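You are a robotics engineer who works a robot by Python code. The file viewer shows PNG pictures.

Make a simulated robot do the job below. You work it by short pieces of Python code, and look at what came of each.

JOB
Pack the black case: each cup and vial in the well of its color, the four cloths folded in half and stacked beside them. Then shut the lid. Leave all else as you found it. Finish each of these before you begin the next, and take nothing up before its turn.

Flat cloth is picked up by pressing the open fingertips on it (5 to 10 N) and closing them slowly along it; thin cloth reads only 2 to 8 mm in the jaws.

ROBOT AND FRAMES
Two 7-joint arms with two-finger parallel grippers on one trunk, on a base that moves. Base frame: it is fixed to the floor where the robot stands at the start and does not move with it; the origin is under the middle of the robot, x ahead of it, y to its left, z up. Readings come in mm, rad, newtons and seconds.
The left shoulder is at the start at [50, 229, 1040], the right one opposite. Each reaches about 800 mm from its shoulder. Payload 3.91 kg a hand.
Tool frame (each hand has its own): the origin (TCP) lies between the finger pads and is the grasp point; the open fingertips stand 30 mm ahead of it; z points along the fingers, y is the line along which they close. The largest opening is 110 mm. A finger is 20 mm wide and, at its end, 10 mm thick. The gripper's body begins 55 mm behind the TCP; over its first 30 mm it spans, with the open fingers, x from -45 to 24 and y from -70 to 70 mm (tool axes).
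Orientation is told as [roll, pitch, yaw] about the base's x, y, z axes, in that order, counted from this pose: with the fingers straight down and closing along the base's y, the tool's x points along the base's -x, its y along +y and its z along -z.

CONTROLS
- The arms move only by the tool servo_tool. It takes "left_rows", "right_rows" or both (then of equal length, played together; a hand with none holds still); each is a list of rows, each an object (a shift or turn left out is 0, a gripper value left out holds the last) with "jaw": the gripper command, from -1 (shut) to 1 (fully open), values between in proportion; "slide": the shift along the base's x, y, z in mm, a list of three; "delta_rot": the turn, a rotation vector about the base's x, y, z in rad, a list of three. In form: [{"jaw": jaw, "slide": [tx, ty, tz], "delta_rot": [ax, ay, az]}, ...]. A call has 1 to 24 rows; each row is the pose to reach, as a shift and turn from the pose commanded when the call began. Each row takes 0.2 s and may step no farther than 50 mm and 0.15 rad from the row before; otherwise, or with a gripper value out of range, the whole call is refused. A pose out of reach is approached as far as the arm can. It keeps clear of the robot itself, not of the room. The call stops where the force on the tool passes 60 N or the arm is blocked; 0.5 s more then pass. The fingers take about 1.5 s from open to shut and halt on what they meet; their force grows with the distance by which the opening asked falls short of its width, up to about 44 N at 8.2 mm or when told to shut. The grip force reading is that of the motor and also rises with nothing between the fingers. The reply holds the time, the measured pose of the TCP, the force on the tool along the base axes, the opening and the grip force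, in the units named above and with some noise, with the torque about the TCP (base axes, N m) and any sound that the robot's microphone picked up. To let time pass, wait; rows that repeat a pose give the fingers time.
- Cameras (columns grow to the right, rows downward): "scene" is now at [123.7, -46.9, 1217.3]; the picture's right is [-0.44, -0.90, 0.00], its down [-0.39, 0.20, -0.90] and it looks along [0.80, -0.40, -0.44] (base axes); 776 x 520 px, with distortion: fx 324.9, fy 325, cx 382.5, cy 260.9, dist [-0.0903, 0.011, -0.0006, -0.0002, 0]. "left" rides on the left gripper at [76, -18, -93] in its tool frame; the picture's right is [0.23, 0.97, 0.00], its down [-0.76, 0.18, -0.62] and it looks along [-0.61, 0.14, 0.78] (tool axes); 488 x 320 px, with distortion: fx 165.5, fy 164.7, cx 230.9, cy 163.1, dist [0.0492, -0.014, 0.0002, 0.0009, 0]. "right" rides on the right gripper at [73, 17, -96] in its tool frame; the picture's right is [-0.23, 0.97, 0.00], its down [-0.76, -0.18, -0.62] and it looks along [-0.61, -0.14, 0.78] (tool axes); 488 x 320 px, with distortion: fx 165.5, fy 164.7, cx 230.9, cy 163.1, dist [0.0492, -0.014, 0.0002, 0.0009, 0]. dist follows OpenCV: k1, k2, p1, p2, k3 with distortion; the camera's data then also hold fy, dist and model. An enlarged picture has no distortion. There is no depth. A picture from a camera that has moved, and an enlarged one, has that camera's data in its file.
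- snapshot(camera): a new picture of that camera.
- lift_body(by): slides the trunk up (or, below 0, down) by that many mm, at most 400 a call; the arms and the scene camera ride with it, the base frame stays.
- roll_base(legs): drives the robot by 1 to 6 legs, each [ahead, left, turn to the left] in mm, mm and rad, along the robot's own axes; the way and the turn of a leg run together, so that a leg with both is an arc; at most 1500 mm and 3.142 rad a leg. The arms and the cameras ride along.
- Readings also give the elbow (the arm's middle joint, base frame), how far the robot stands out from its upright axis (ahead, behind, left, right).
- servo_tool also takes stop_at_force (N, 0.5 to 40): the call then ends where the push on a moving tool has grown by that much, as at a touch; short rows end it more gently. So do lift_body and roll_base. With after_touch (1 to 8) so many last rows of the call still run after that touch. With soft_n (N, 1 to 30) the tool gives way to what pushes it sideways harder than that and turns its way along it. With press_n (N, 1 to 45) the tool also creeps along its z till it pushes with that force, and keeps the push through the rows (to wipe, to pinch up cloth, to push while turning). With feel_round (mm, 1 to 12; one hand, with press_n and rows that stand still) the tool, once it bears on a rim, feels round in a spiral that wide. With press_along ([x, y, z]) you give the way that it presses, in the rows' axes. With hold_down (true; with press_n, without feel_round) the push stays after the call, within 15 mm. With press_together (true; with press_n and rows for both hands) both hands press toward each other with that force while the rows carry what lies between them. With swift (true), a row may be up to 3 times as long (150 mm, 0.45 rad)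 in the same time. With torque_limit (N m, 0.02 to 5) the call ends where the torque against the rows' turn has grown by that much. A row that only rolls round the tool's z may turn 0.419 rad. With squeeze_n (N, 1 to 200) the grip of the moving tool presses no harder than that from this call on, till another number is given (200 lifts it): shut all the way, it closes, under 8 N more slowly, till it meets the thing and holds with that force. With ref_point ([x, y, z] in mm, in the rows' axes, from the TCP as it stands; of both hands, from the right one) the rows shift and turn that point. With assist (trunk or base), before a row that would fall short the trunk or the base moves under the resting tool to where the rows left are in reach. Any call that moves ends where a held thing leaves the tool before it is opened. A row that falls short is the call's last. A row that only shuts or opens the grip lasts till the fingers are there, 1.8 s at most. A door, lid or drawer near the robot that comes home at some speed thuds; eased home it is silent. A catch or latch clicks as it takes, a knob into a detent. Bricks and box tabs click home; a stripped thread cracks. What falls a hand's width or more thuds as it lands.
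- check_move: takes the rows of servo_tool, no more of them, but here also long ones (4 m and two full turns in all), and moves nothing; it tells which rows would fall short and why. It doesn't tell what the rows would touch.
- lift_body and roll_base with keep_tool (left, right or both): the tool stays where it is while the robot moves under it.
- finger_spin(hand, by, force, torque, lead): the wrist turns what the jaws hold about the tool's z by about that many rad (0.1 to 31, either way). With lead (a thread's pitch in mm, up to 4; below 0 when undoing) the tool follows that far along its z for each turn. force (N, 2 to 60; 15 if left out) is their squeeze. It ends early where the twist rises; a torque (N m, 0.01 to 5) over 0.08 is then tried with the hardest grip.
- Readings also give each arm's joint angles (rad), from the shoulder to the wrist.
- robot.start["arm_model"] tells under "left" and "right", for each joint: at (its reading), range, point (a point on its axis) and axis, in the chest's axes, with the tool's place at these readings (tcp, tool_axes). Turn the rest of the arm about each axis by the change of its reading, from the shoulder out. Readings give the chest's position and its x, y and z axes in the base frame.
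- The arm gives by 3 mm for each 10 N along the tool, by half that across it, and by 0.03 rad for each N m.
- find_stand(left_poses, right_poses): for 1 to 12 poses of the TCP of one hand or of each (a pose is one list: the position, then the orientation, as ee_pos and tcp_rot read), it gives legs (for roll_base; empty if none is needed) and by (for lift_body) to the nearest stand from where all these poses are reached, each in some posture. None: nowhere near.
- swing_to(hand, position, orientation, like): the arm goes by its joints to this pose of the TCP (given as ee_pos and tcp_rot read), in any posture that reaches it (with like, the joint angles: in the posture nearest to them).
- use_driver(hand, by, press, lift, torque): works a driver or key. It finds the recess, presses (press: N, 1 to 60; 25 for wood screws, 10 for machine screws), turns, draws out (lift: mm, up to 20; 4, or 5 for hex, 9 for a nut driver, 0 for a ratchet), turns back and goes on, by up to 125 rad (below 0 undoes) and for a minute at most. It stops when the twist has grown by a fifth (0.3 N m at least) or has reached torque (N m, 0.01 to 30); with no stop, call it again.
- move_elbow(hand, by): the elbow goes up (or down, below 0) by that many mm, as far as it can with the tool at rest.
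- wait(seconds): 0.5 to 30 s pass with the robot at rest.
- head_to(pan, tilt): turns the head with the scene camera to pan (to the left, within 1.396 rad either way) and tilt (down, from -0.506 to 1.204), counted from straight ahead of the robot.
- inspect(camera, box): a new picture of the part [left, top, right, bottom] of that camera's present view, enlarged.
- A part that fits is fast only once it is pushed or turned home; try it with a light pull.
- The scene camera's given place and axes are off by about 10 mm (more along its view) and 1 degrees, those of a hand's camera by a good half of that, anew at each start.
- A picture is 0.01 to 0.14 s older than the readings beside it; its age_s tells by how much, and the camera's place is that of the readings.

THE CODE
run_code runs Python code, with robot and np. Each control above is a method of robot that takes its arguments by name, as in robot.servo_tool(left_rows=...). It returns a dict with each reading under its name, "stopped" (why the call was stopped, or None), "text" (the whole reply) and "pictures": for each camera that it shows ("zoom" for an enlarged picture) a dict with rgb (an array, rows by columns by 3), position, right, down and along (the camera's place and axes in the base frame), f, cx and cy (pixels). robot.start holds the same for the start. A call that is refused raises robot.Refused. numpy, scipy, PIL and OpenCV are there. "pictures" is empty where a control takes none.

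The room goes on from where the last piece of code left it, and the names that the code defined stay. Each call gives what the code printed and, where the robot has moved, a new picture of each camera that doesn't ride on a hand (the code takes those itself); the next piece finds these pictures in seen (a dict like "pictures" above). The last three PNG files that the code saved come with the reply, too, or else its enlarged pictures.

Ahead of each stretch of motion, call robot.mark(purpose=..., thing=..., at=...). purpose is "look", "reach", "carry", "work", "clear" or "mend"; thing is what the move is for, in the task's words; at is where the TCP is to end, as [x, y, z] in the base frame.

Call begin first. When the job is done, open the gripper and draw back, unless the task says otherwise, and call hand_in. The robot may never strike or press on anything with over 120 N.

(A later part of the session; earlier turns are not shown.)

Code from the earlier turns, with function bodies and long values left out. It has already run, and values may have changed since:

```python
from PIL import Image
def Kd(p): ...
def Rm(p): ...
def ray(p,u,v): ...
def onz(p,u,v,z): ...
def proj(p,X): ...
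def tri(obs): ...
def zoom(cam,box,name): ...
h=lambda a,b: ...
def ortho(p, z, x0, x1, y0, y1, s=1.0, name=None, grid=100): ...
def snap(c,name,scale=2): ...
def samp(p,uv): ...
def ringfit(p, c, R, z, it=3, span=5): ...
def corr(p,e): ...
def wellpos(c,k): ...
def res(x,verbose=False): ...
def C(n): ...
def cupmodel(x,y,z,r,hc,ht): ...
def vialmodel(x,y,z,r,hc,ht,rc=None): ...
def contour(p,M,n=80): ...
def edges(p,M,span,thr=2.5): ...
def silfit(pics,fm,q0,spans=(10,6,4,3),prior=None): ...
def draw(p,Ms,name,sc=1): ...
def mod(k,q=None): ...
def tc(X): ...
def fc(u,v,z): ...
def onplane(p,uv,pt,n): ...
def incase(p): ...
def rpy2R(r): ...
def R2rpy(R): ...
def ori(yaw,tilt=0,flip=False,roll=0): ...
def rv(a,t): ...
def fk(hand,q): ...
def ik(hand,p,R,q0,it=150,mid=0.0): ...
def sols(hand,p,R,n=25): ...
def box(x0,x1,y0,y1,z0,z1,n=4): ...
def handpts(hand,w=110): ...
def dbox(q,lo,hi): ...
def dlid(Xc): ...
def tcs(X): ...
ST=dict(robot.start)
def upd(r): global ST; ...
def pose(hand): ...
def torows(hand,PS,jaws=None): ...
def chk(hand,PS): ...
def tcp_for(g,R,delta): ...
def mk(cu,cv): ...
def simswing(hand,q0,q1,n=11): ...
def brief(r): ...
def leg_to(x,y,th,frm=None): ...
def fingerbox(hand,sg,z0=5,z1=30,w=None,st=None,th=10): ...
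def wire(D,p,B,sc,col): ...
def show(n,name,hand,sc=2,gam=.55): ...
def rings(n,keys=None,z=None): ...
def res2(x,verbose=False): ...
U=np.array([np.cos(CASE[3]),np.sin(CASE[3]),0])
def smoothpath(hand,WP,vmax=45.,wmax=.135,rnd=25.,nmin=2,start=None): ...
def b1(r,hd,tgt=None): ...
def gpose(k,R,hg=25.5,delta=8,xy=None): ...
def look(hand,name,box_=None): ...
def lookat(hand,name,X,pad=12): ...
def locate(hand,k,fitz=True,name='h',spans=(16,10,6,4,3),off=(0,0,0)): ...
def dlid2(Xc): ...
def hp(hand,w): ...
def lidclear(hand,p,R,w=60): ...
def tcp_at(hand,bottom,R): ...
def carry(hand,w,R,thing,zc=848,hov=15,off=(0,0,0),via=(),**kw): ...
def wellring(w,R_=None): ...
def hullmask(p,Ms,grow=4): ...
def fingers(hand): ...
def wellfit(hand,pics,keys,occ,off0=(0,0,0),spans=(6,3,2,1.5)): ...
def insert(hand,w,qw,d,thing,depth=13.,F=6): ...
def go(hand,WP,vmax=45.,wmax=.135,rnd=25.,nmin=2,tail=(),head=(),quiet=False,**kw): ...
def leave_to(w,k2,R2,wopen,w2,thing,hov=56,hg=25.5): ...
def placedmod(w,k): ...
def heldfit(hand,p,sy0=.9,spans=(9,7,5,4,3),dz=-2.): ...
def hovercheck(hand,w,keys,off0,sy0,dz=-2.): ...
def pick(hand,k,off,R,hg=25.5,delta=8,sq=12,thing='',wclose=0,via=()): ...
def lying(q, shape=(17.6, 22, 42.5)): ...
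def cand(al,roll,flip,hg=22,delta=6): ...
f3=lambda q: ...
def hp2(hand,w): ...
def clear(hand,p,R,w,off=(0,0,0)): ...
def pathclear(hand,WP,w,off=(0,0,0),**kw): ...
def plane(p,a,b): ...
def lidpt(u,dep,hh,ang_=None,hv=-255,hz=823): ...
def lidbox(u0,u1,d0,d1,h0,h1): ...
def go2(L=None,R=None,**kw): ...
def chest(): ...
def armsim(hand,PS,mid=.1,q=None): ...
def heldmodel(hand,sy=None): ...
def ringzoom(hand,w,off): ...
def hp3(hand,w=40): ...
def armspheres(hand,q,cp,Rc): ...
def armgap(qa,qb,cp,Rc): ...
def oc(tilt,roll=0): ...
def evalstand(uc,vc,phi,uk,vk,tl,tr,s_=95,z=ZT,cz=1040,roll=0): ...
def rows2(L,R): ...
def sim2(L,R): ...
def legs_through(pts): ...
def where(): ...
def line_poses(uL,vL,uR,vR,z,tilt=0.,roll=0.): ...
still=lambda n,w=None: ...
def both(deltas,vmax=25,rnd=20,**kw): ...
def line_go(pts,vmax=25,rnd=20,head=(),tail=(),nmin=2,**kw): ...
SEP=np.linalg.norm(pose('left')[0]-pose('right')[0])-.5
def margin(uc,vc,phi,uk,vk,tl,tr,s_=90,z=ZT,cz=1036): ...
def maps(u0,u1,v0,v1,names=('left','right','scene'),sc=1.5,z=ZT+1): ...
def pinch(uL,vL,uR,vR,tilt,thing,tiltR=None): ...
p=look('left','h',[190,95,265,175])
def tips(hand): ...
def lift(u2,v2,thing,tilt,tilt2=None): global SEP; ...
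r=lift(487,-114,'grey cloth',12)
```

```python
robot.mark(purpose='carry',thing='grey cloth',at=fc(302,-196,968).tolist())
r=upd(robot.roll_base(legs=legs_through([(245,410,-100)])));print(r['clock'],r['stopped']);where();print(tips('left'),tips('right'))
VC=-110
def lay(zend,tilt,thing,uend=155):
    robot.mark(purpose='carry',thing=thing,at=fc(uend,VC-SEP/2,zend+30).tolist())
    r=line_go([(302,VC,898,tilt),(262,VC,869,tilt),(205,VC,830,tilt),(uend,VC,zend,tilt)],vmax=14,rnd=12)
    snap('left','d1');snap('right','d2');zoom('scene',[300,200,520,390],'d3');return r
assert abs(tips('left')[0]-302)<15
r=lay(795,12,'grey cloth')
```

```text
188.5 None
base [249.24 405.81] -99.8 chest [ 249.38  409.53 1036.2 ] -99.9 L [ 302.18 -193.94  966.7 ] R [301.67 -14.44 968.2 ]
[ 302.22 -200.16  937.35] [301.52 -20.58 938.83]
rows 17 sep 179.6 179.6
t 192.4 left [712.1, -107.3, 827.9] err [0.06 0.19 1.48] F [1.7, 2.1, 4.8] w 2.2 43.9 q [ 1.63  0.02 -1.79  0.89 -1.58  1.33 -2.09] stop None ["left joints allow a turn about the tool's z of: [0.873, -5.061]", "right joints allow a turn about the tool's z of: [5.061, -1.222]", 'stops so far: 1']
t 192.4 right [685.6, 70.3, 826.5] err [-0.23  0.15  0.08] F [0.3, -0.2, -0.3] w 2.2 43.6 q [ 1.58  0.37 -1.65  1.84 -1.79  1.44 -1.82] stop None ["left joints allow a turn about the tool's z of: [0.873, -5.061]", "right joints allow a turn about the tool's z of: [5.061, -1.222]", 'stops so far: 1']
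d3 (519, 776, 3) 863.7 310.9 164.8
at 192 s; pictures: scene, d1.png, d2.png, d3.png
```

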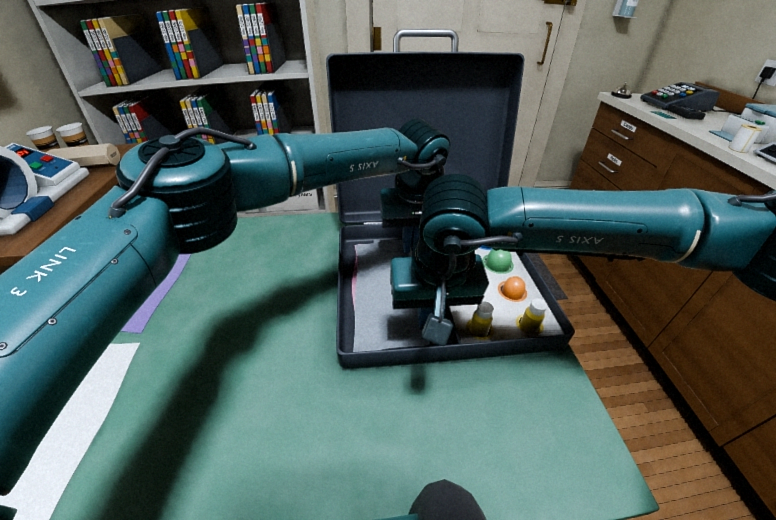

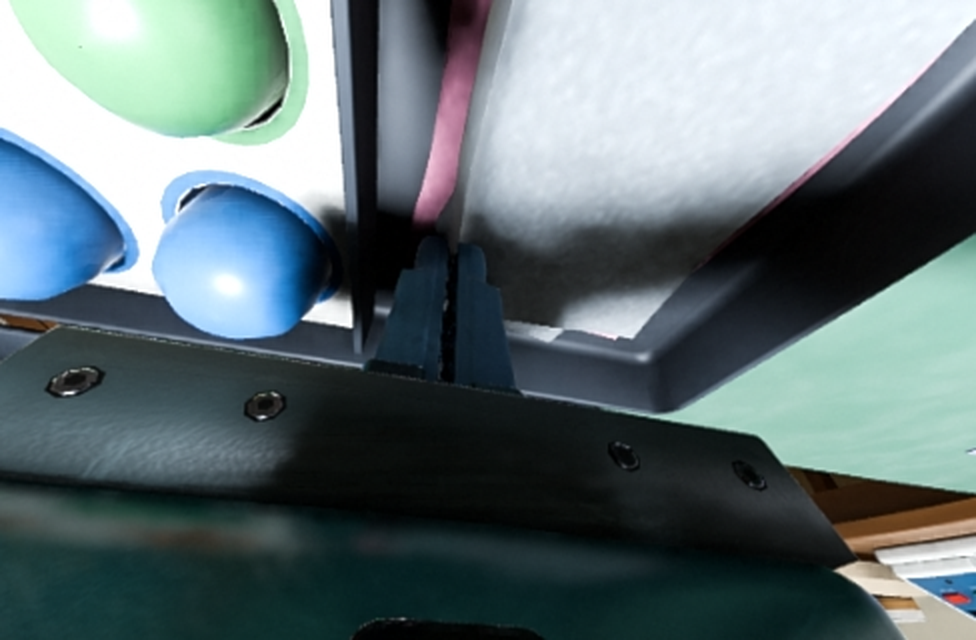

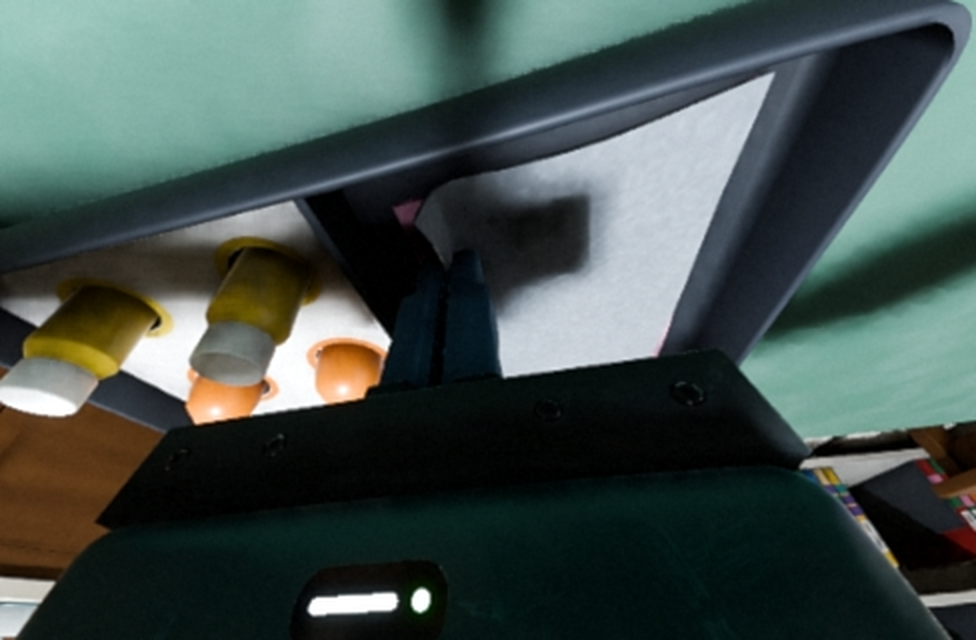

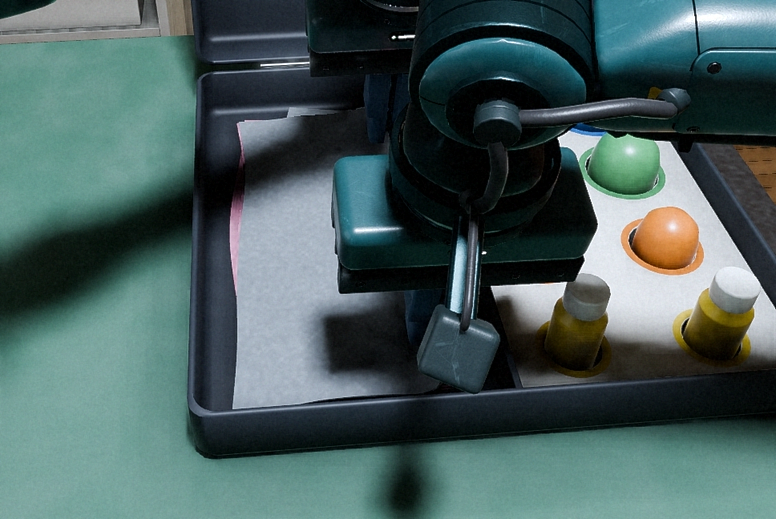

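```python
p=look('left','h',[225,120,345,200]);Image.fromarray((255*(p['rgb']/255.)**.6).astype('u1')).resize((1220,802),Image.LANCZOS).save('d1.png')
for q in[(110,150),(250,190)]: pass
pl_=look('left','l9');print([np.round(tc(onz(pl_,*h(*q),792))) for q in[(632,339),(550,342),(562,329)]])
p=look('scene','h',[345,225,425,270]);Image.fromarray((255*(p['rgb']/255.)**.6).astype('u1')).save('d2.png')
p=look('left','h',[170,0,290,130]);Image.fromarray((255*(p['rgb']/255.)**.6).astype('u1')).resize((976,642),Image.LANCZOS).save('d3.png')
```

```text
[array([ 257., -230.,  792.]), array([ 218., -244.,  792.]), array([ 219., -232.,  792.])]
at 192 s; pictures: d1.png, d2.png, d3.png
```

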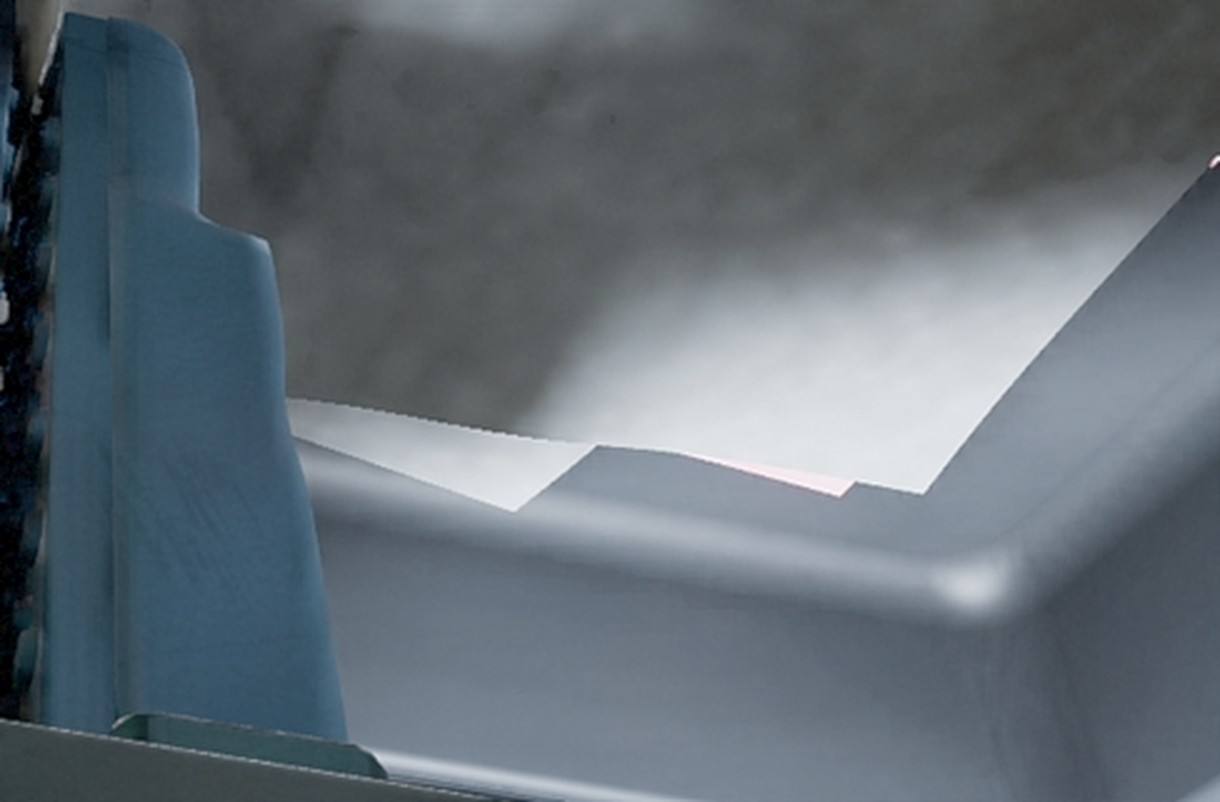

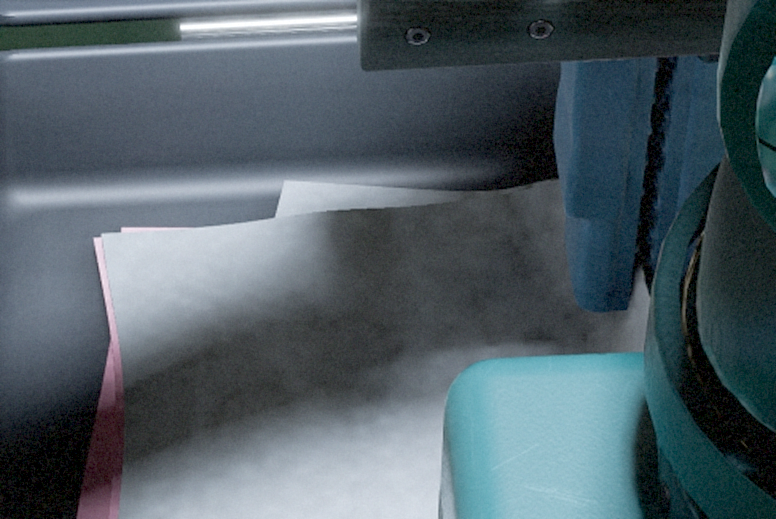

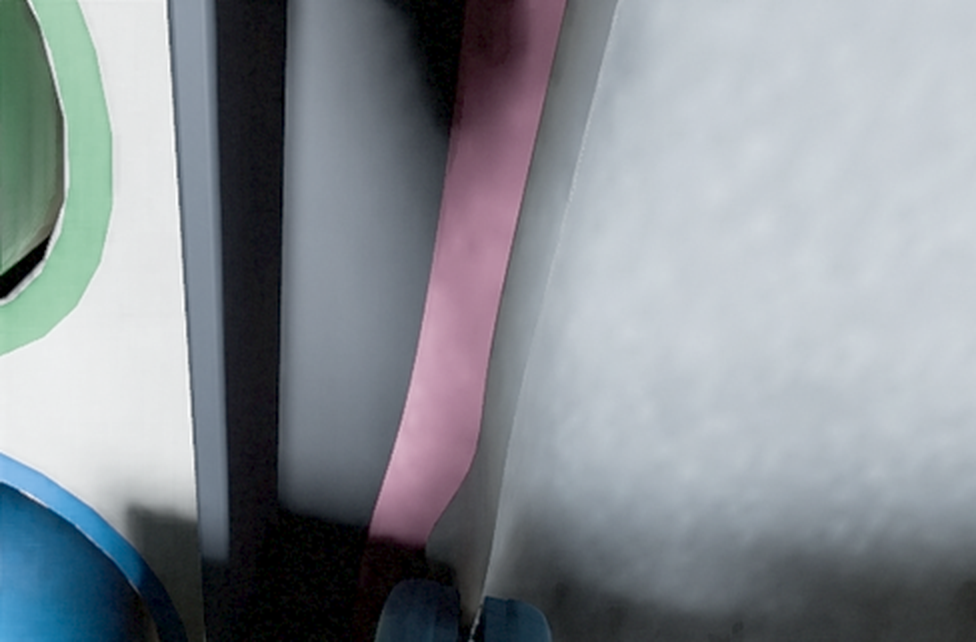

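```python
robot.mark(purpose='mend',thing='grey cloth',at=fc(312,VC-SEP/2,970).tolist())
r=line_go([(200,VC,845,12),(258,VC,915,12),(280,VC,942,12),(314,VC,942,12)],vmax=18,rnd=15)
```

```text
rows 14 sep 179.6 179.7
t 195.6 left [868.7, -84.1, 972.0] err [-0.63  0.19 -1.42] F [-0.5, 1.0, 0.2] w 2.2 44.4 q [ 1.9   0.49 -1.72  1.28 -1.46  1.54 -2.19] stop None ["left joints allow a turn about the tool's z of: [0.698, -5.236]", "right joints allow a turn about the tool's z of: [4.712, -1.222]", 'stops so far: 1']
t 195.6 right [842.9, 93.4, 973.3] err [-0.23  0.04 -0.12] F [0.1, 0.0, -0.4] w 2.2 43.9 q [ 1.83 -0.14 -1.44  1.4  -1.55  1.66 -1.77] stop None ["left joints allow a turn about the tool's z of: [0.698, -5.236]", "right joints allow a turn about the tool's z of: [4.712, -1.222]", 'stops so far: 1']
at 196 s; pictures: scene
```

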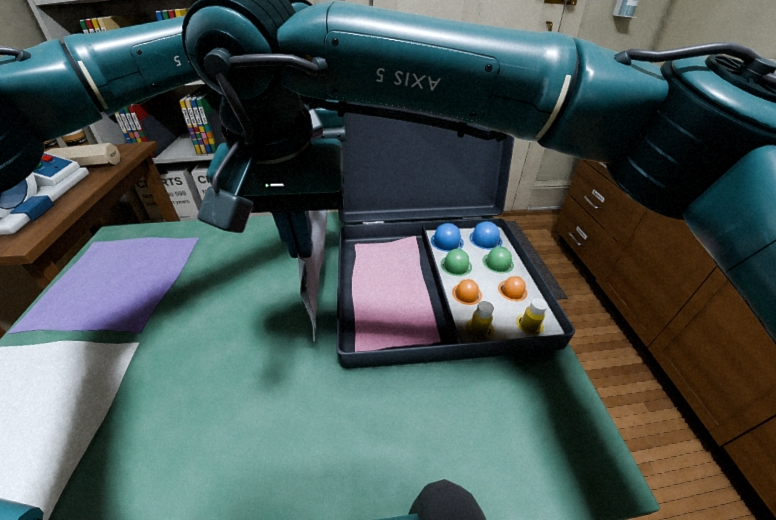

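```python
snap('left','d1');p=look('scene','h',[270,190,450,380]);Image.fromarray((255*(p['rgb']/255.)**.7).astype('u1')).resize((1552,1038),Image.LANCZOS).save('d2.png');snap('right','d3');
```

```text
at 196 s; pictures: d1.png, d2.png, d3.png
```

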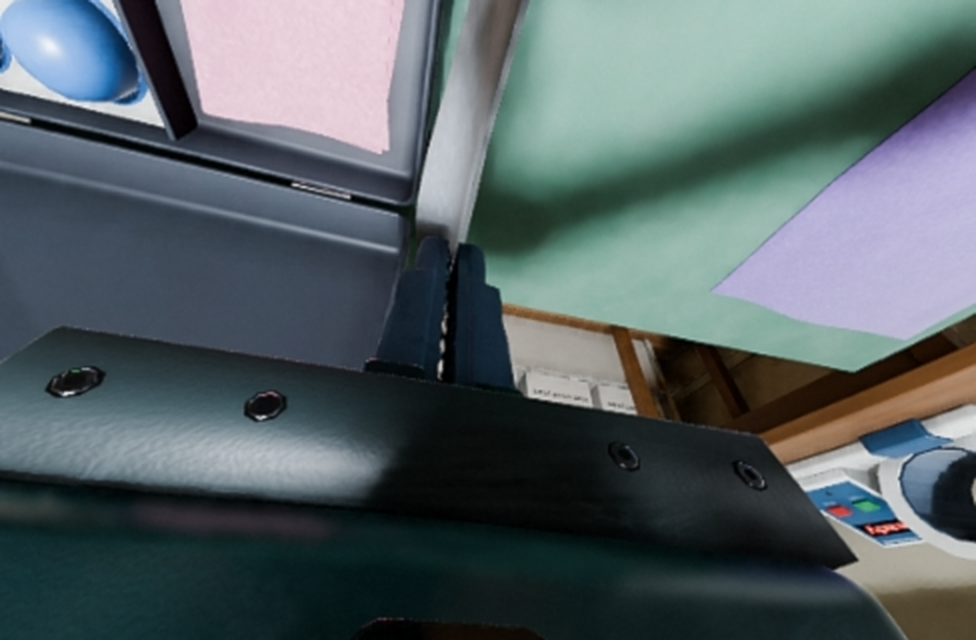

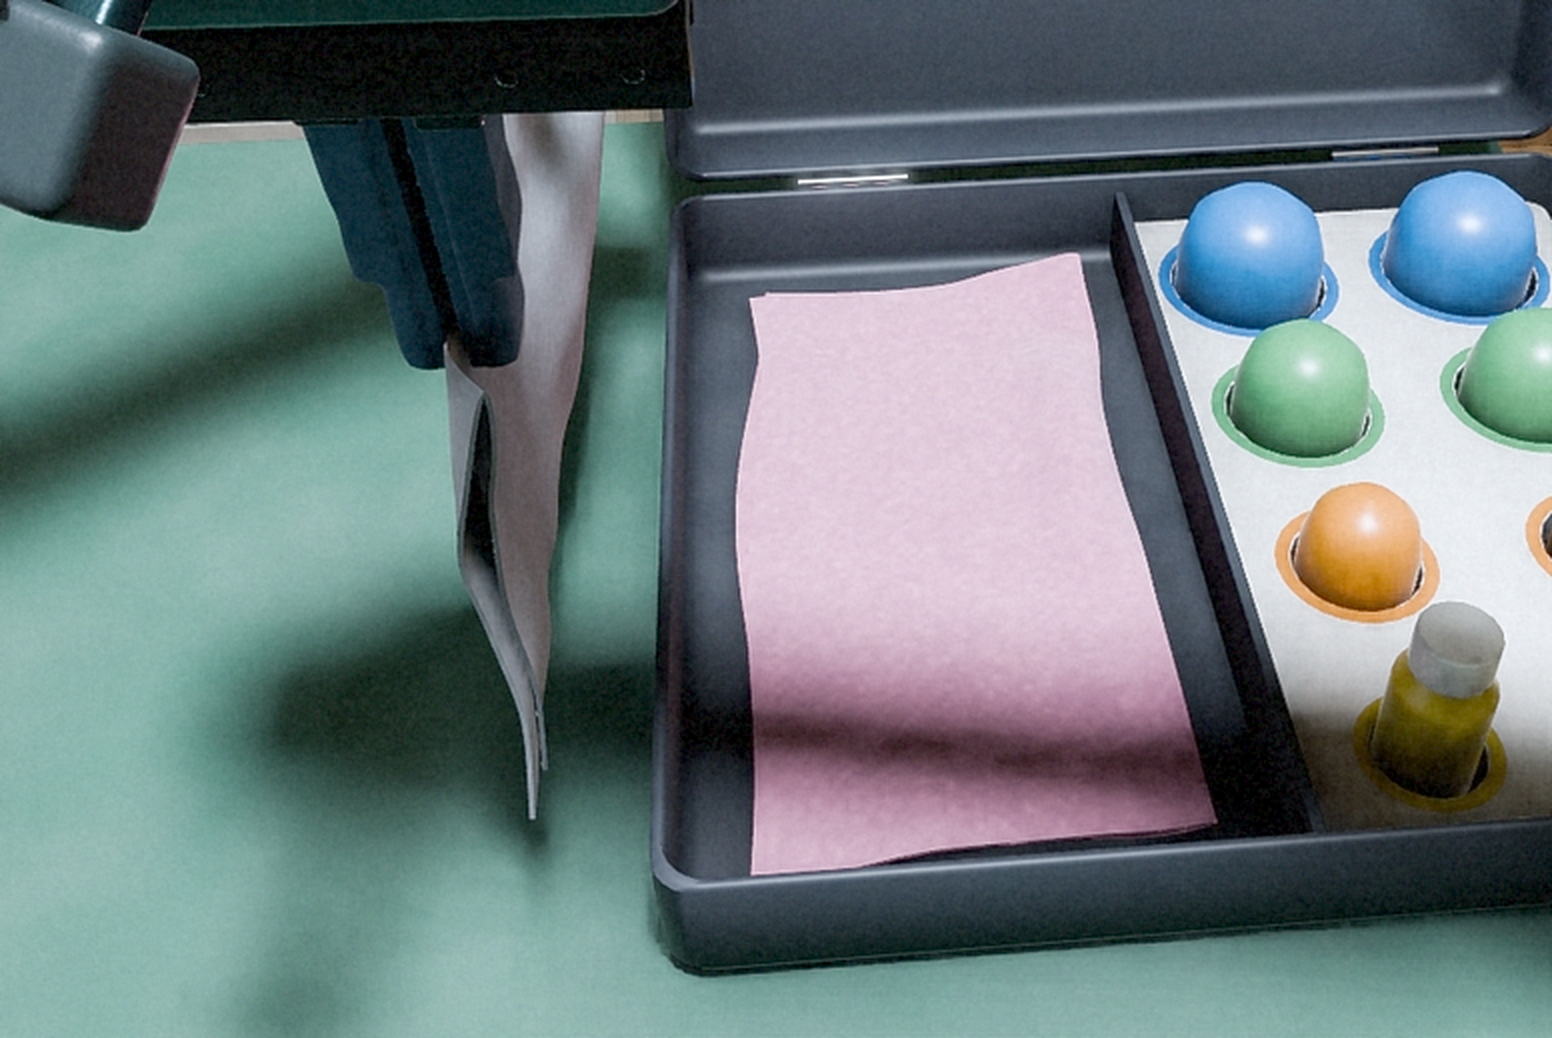

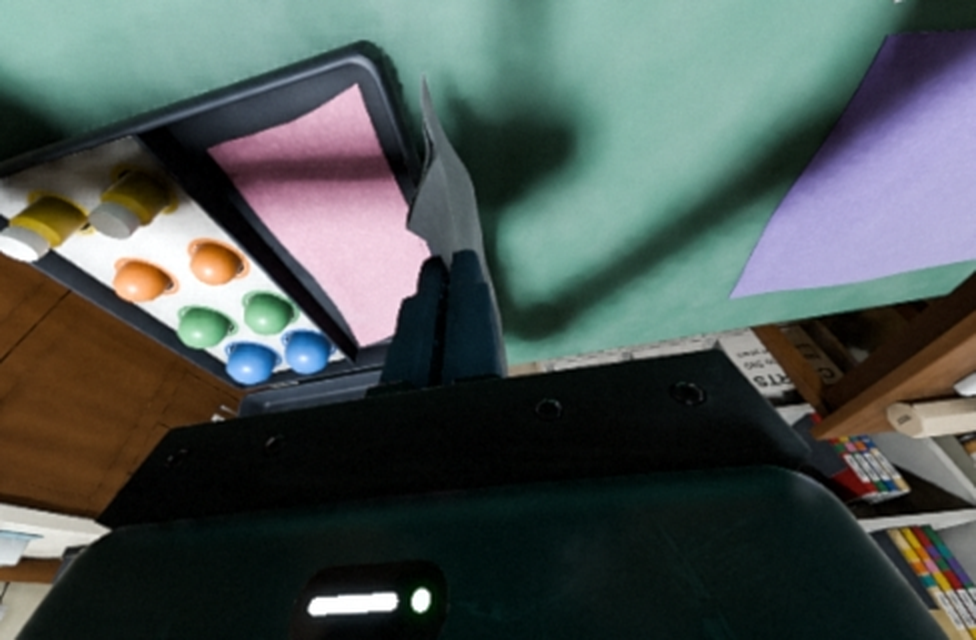

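```python
def lay(zend,tilt,thing,uend=155,purpose='carry'):
    robot.mark(purpose=purpose,thing=thing,at=fc(uend,VC-SEP/2,zend+30).tolist())
    r=line_go([(311,VC,897,tilt),(255,VC,852,tilt),(224,VC,zend+17,tilt),(200,VC,zend+5,tilt),(uend,VC,zend,tilt)],vmax=13,rnd=12)
    snap('left','d1');snap('right','d2');zoom('scene',[300,200,520,390],'d3');return r
r=lay(799,12,'grey cloth',purpose='mend')
```

```text
rows 20 sep 179.2 179.6
t 201.2 left [712.0, -107.8, 830.5] err [-0.04 -0.31  0.08] F [0.1, 1.0, 0.4] w 2.2 44.7 q [ 1.63  0.02 -1.78  0.88 -1.58  1.34 -2.09] stop None ["left joints allow a turn about the tool's z of: [0.873, -5.061]", "right joints allow a turn about the tool's z of: [5.061, -1.222]", 'stops so far: 1']
t 201.2 right [686.7, 70.2, 830.4] err [ 0.87  0.05 -0.02] F [0.3, 0.4, 0.0] w 2.2 43.7 q [ 1.6   0.37 -1.66  1.84 -1.77  1.43 -1.82] stop None ["left joints allow a turn about the tool's z of: [0.873, -5.061]", "right joints allow a turn about the tool's z of: [5.061, -1.222]", 'stops so far: 1']
d3 (519, 776, 3) 863.7 310.9 164.8
at 201 s; pictures: scene, d1.png, d2.png, d3.png
```

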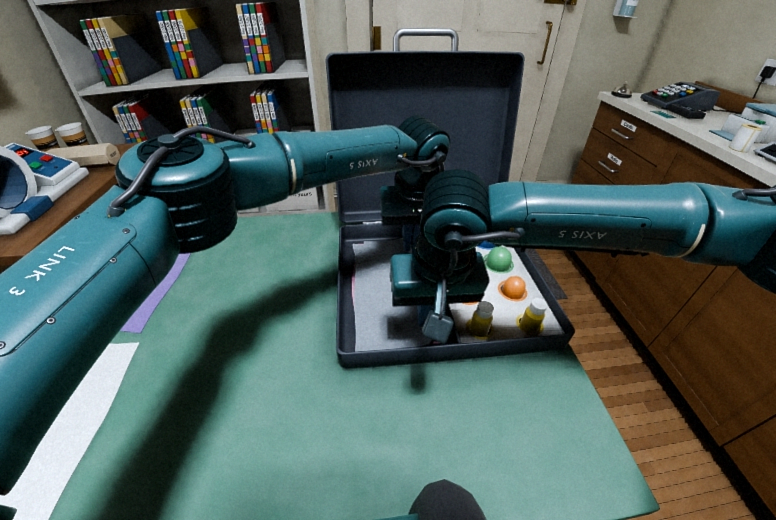

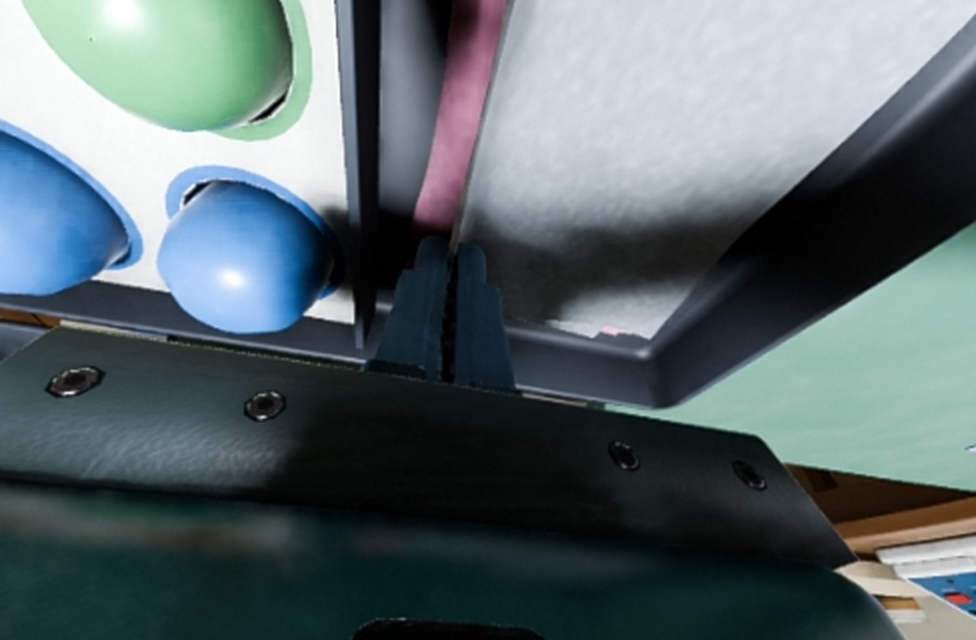

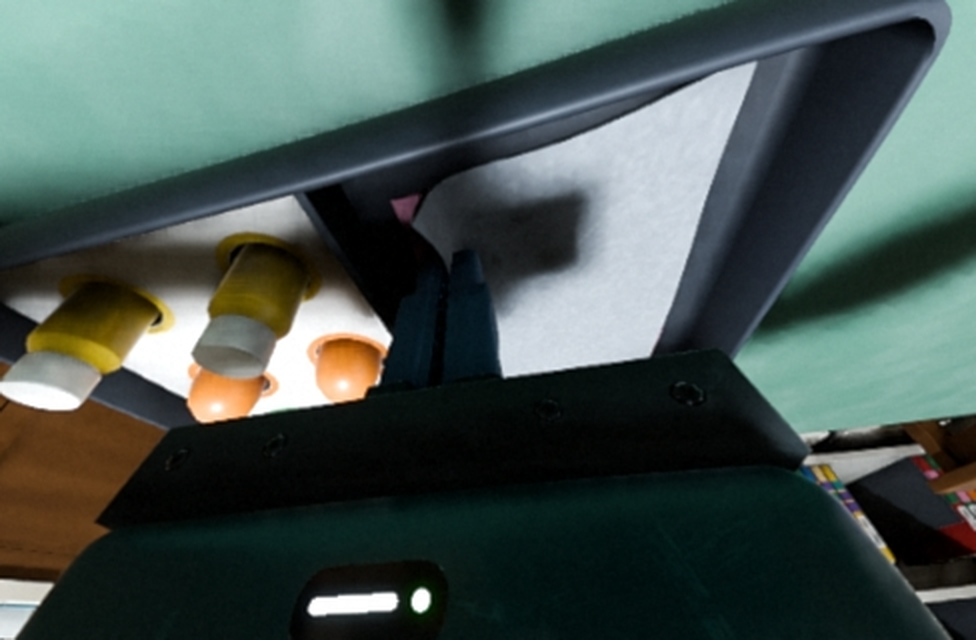

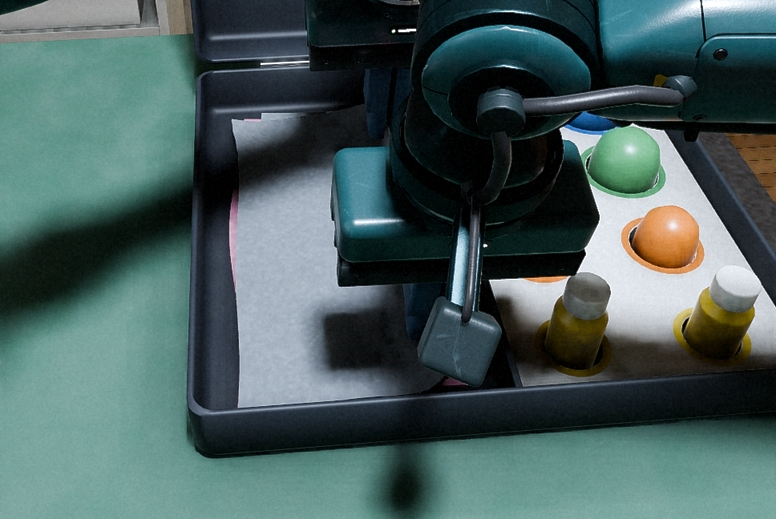

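```python
p=look('left','h',[235,125,345,195]);Image.fromarray((255*(p['rgb']/255.)**.6).astype('u1')).resize((976,642),Image.LANCZOS).save('d1.png')
ortho(incase(p),792,170,290,-265,-185,6,'o1',grid=10)
p=look('right','h',[290,10,410,110]);Image.fromarray((255*(p['rgb']/255.)**.6).astype('u1')).resize((976,642),Image.LANCZOS).save('d2.png')
```

```text
at 201 s; pictures: d1.png, o1.png, d2.png
```

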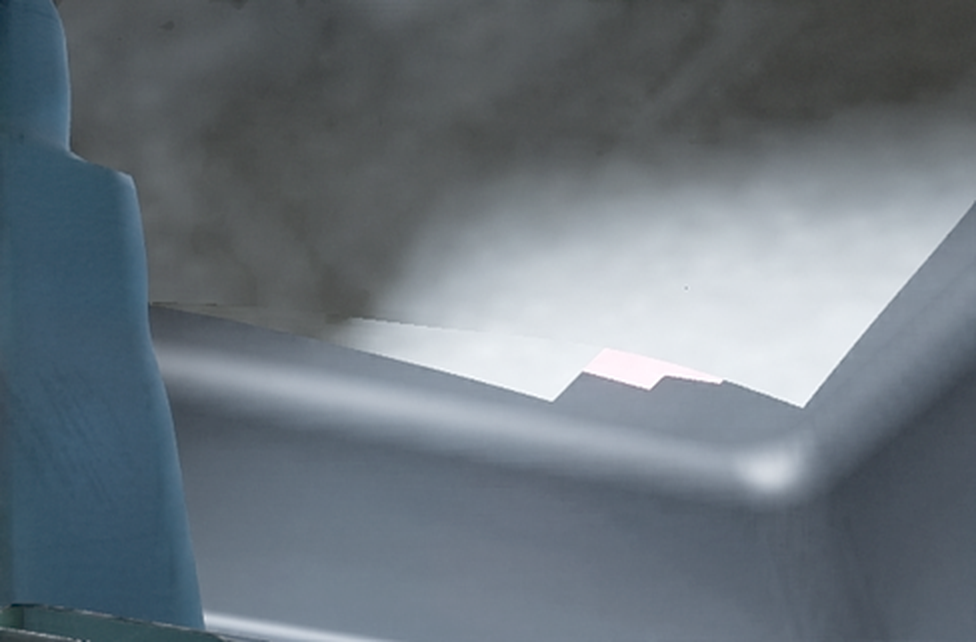

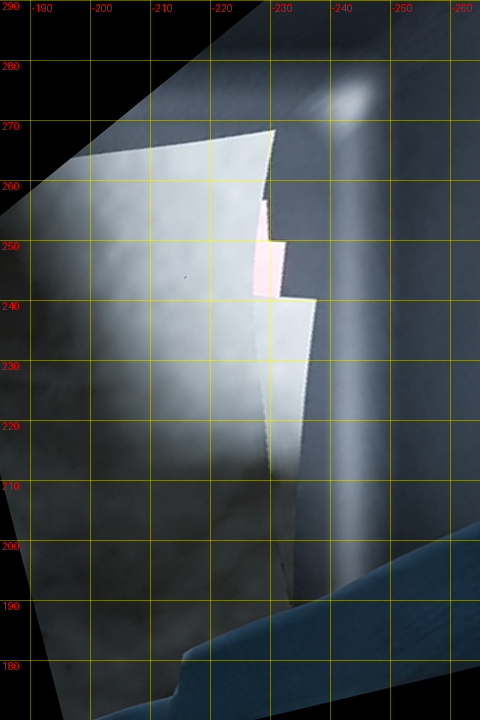

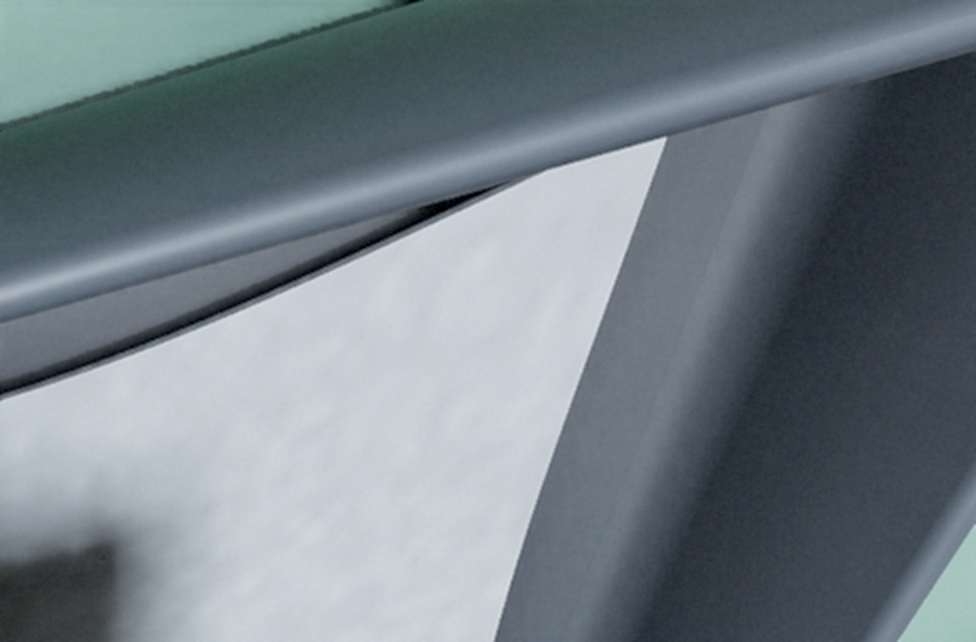

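```python
robot.mark(purpose='mend',thing='grey cloth',at=(pose('left')[0]+U*3-[0,0,3]).tolist())
p_,R_=pose('left')
rows=torows('left',[(p_-[0,0,2.5],R_),(p_-[0,0,2.5]+U*2,R_),(p_-[0,0,2.5]+U*4,R_),(p_-[0,0,2.5]+U*4,R_)],[None,14/55-1,26/55-1,26/55-1])
r=upd(robot.servo_tool(left_rows=rows));b1(r,'left');print(tips('left'))
def farcorner():
    p=look('left','h',[235,125,345,195]);ortho(incase(p),792,170,290,-265,-185,5,'o1',grid=10)
    p=look('left','h',[170,70,290,190]);Image.fromarray((255*(p['rgb']/255.)**.5).astype('u1')).resize((976,642),Image.LANCZOS).save('d1.png')
farcorner()
```

```text
t 202.1 left [716.0, -107.2, 827.7]  F [-0.4, 0.6, 0.1] w 26.5 0.1 q [ 1.62  0.04 -1.78  0.91 -1.58  1.34 -2.09] stop None ["left joints allow a turn about the tool's z of: [0.873, -5.061]", 'stops so far: 1']
[ 158.93 -200.09  798.36]
at 202 s; pictures: scene, o1.png, d1.png
```

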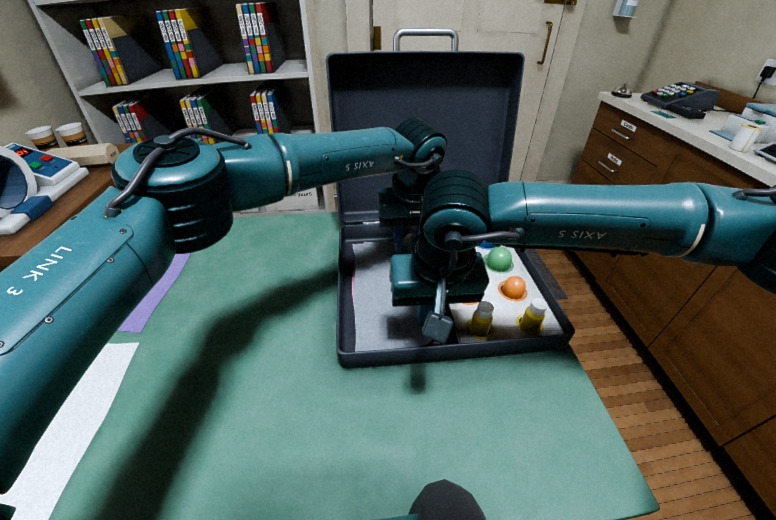

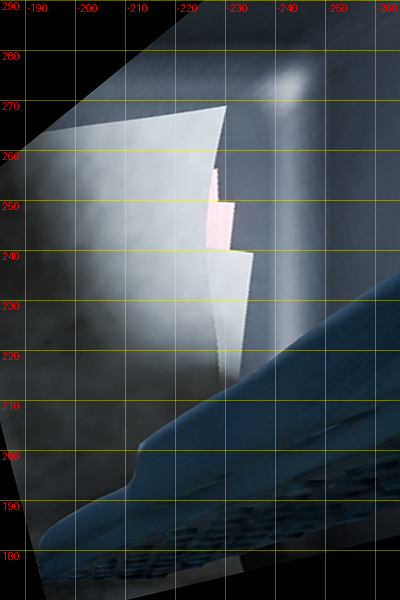

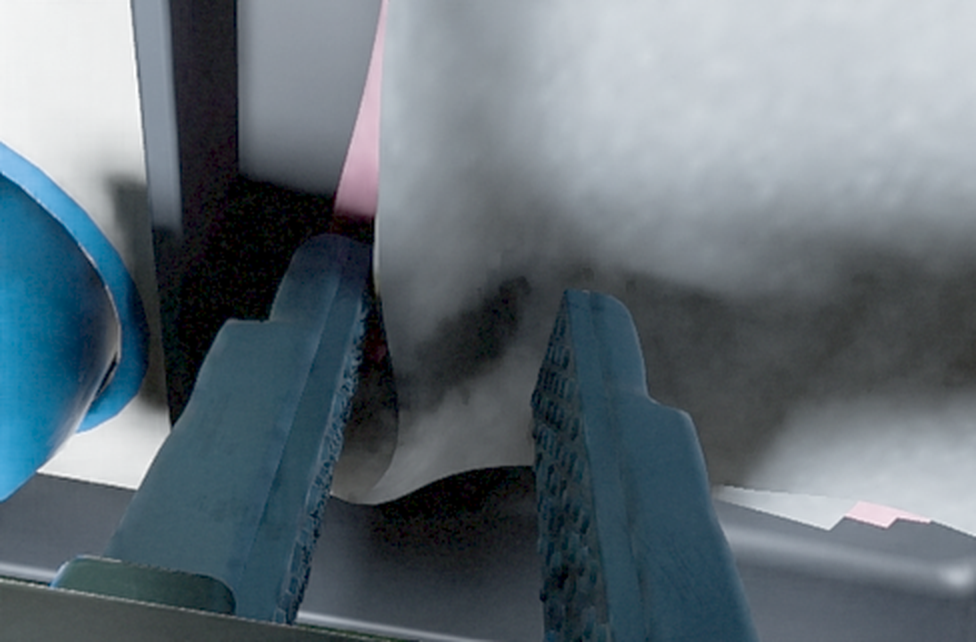

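```python
r=upd(robot.servo_tool(left_rows=still(5),press_n=3,press_along=[0,0,-1]));b1(r,'left');print(tips('left'))
r=upd(robot.servo_tool(left_rows=[{'jaw':w/55-1} for w in(21,16,11)],press_n=3,press_along=[0,0,-1]));b1(r,'left');print(tips('left'))
farcorner()
```

```text
t 203.4 left [716.4, -107.7, 822.1]  F [-0.2, 0.3, 0.2] w 26.5 0.1 q [ 1.62  0.04 -1.78  0.9  -1.59  1.33 -2.09] stop None ["left joints allow a turn about the tool's z of: [0.873, -5.061]", 'stops so far: 1']
[ 159.26 -200.64  792.76]
t 204.8 left [716.5, -107.2, 820.0]  F [1.0, 0.4, 2.6] w 10.7 0.9 q [ 1.61  0.03 -1.78  0.9  -1.59  1.33 -2.09] stop None ["left joints allow a turn about the tool's z of: [0.873, -5.061]", 'stops so far: 1']
[ 159.59 -200.1   790.65]
at 205 s; pictures: scene, o1.png, d1.png
```

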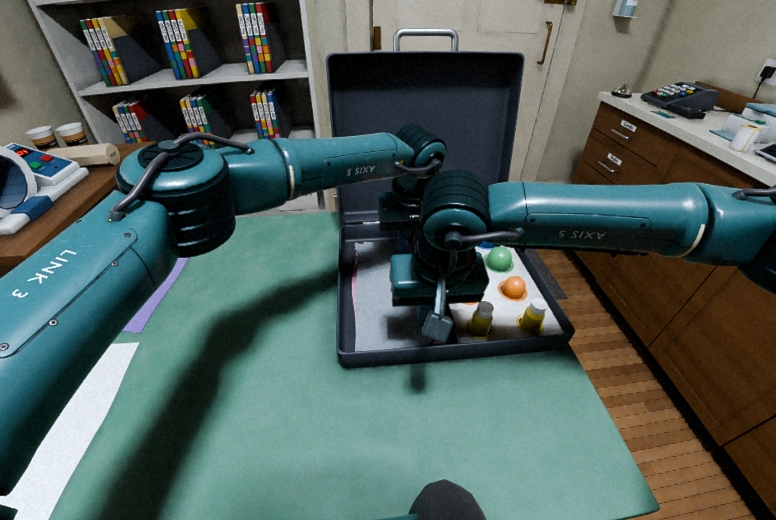

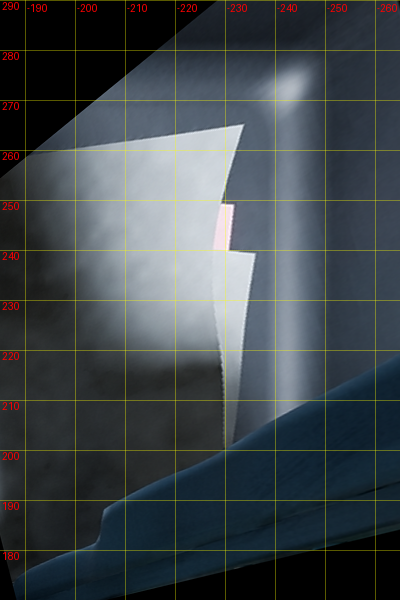

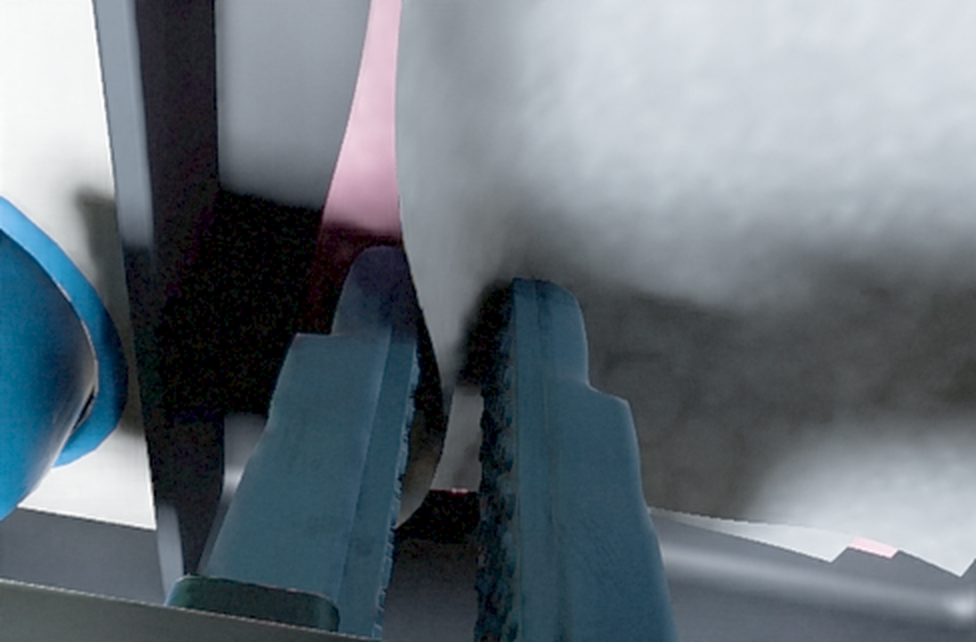

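```python
p_,R_=pose('left');J=lambda w:w/55-1
robot.mark(purpose='mend',thing='grey cloth',at=(p_-U*3).tolist())
up=np.array([0,0,6.])
rows=torows('left',[(p_+up,R_),(p_+up,R_),(p_+up+U*3,R_),(p_+up+U*6,R_),(p_+up*.7+U*6,R_),(p_+U*6+[0,0,.5],R_)],[None,None,J(26),J(38),None,None])
r=upd(robot.servo_tool(left_rows=rows));b1(r,'left')
r=upd(robot.servo_tool(left_rows=still(4),press_n=3,press_along=[0,0,-1]));b1(r,'left');print(tips('left'))
rows=[{'slide':(-U*1.8*i).tolist(),'jaw':J(38-3.6*i)} for i in range(1,6)]
r=upd(robot.servo_tool(left_rows=rows,press_n=3,press_along=[0,0,-1]));b1(r,'left');print(tips('left'))
farcorner()
```

```text
t 206.4 left [721.8, -106.0, 820.0]  F [-0.6, 0.1, 2.0] w 38.2 0.1 q [ 1.61  0.05 -1.78  0.92 -1.59  1.33 -2.08] stop None ["left joints allow a turn about the tool's z of: [0.873, -5.061]", 'stops so far: 1']
t 207.3 left [721.8, -105.9, 819.7]  F [-0.8, 0.0, 3.3] w 38.2 0.1 q [ 1.61  0.05 -1.78  0.92 -1.59  1.33 -2.08] stop None ["left joints allow a turn about the tool's z of: [0.873, -5.061]", 'stops so far: 1']
[ 165.01 -199.59  790.35]
t 208.6 left [713.6, -107.5, 819.7]  F [1.6, 0.7, 3.0] w 20.3 0.7 q [ 1.61  0.01 -1.78  0.88 -1.59  1.34 -2.09] stop None ["left joints allow a turn about the tool's z of: [0.873, -5.061]", 'stops so far: 1']
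[ 156.85 -199.98  790.35]
at 209 s; pictures: scene, o1.png, d1.png
```

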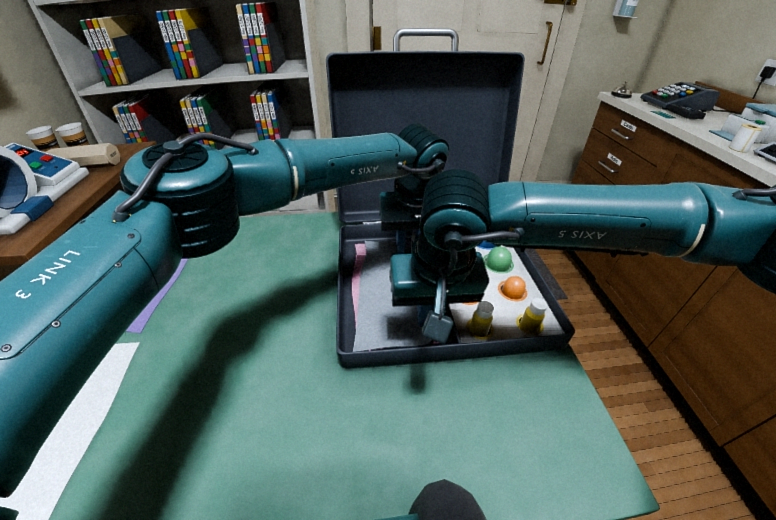

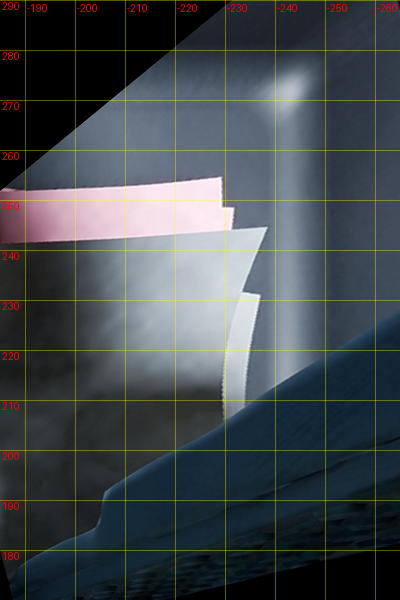

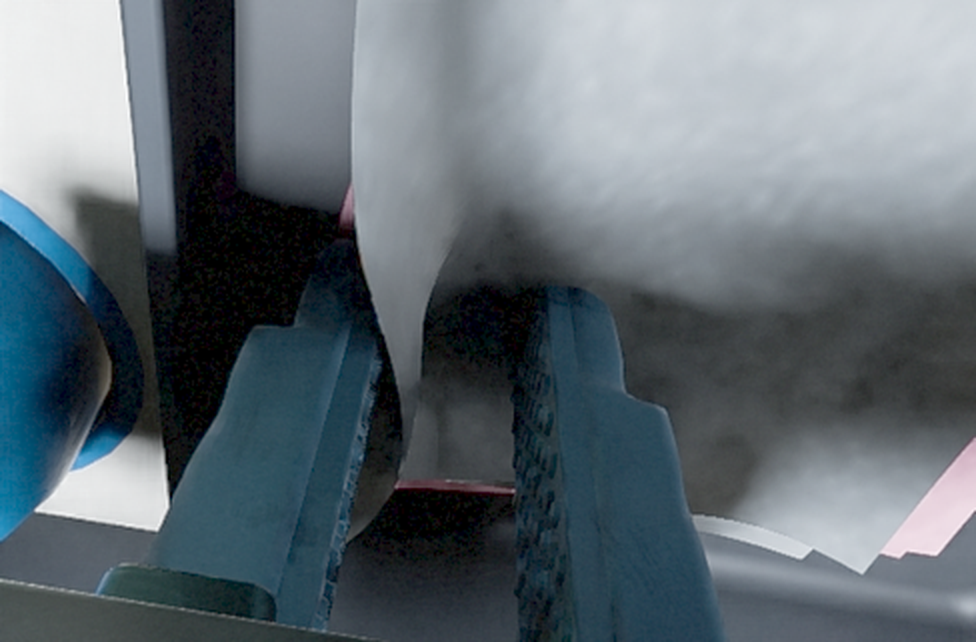

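```python
print(tips('left'),tips('right'),where())
```

```text
base [248.94 405.85] -99.8 chest [ 248.72  409.83 1035.2 ] -99.9 L [ 156.55 -193.78  819.7 ] R [155.89 -13.86 830.5 ]
[ 156.85 -199.98  790.35] [156.02 -20.   801.13] None
at 209 s; pictures: none, as the robot has not moved
```

```python
snap('left','d1');snap('right','d2');zoom('scene',[300,200,520,390],'d3')
```

```text
d3 (519, 776, 3) 863.7 310.9 164.8
at 209 s; pictures: d1.png, d2.png, d3.png
```

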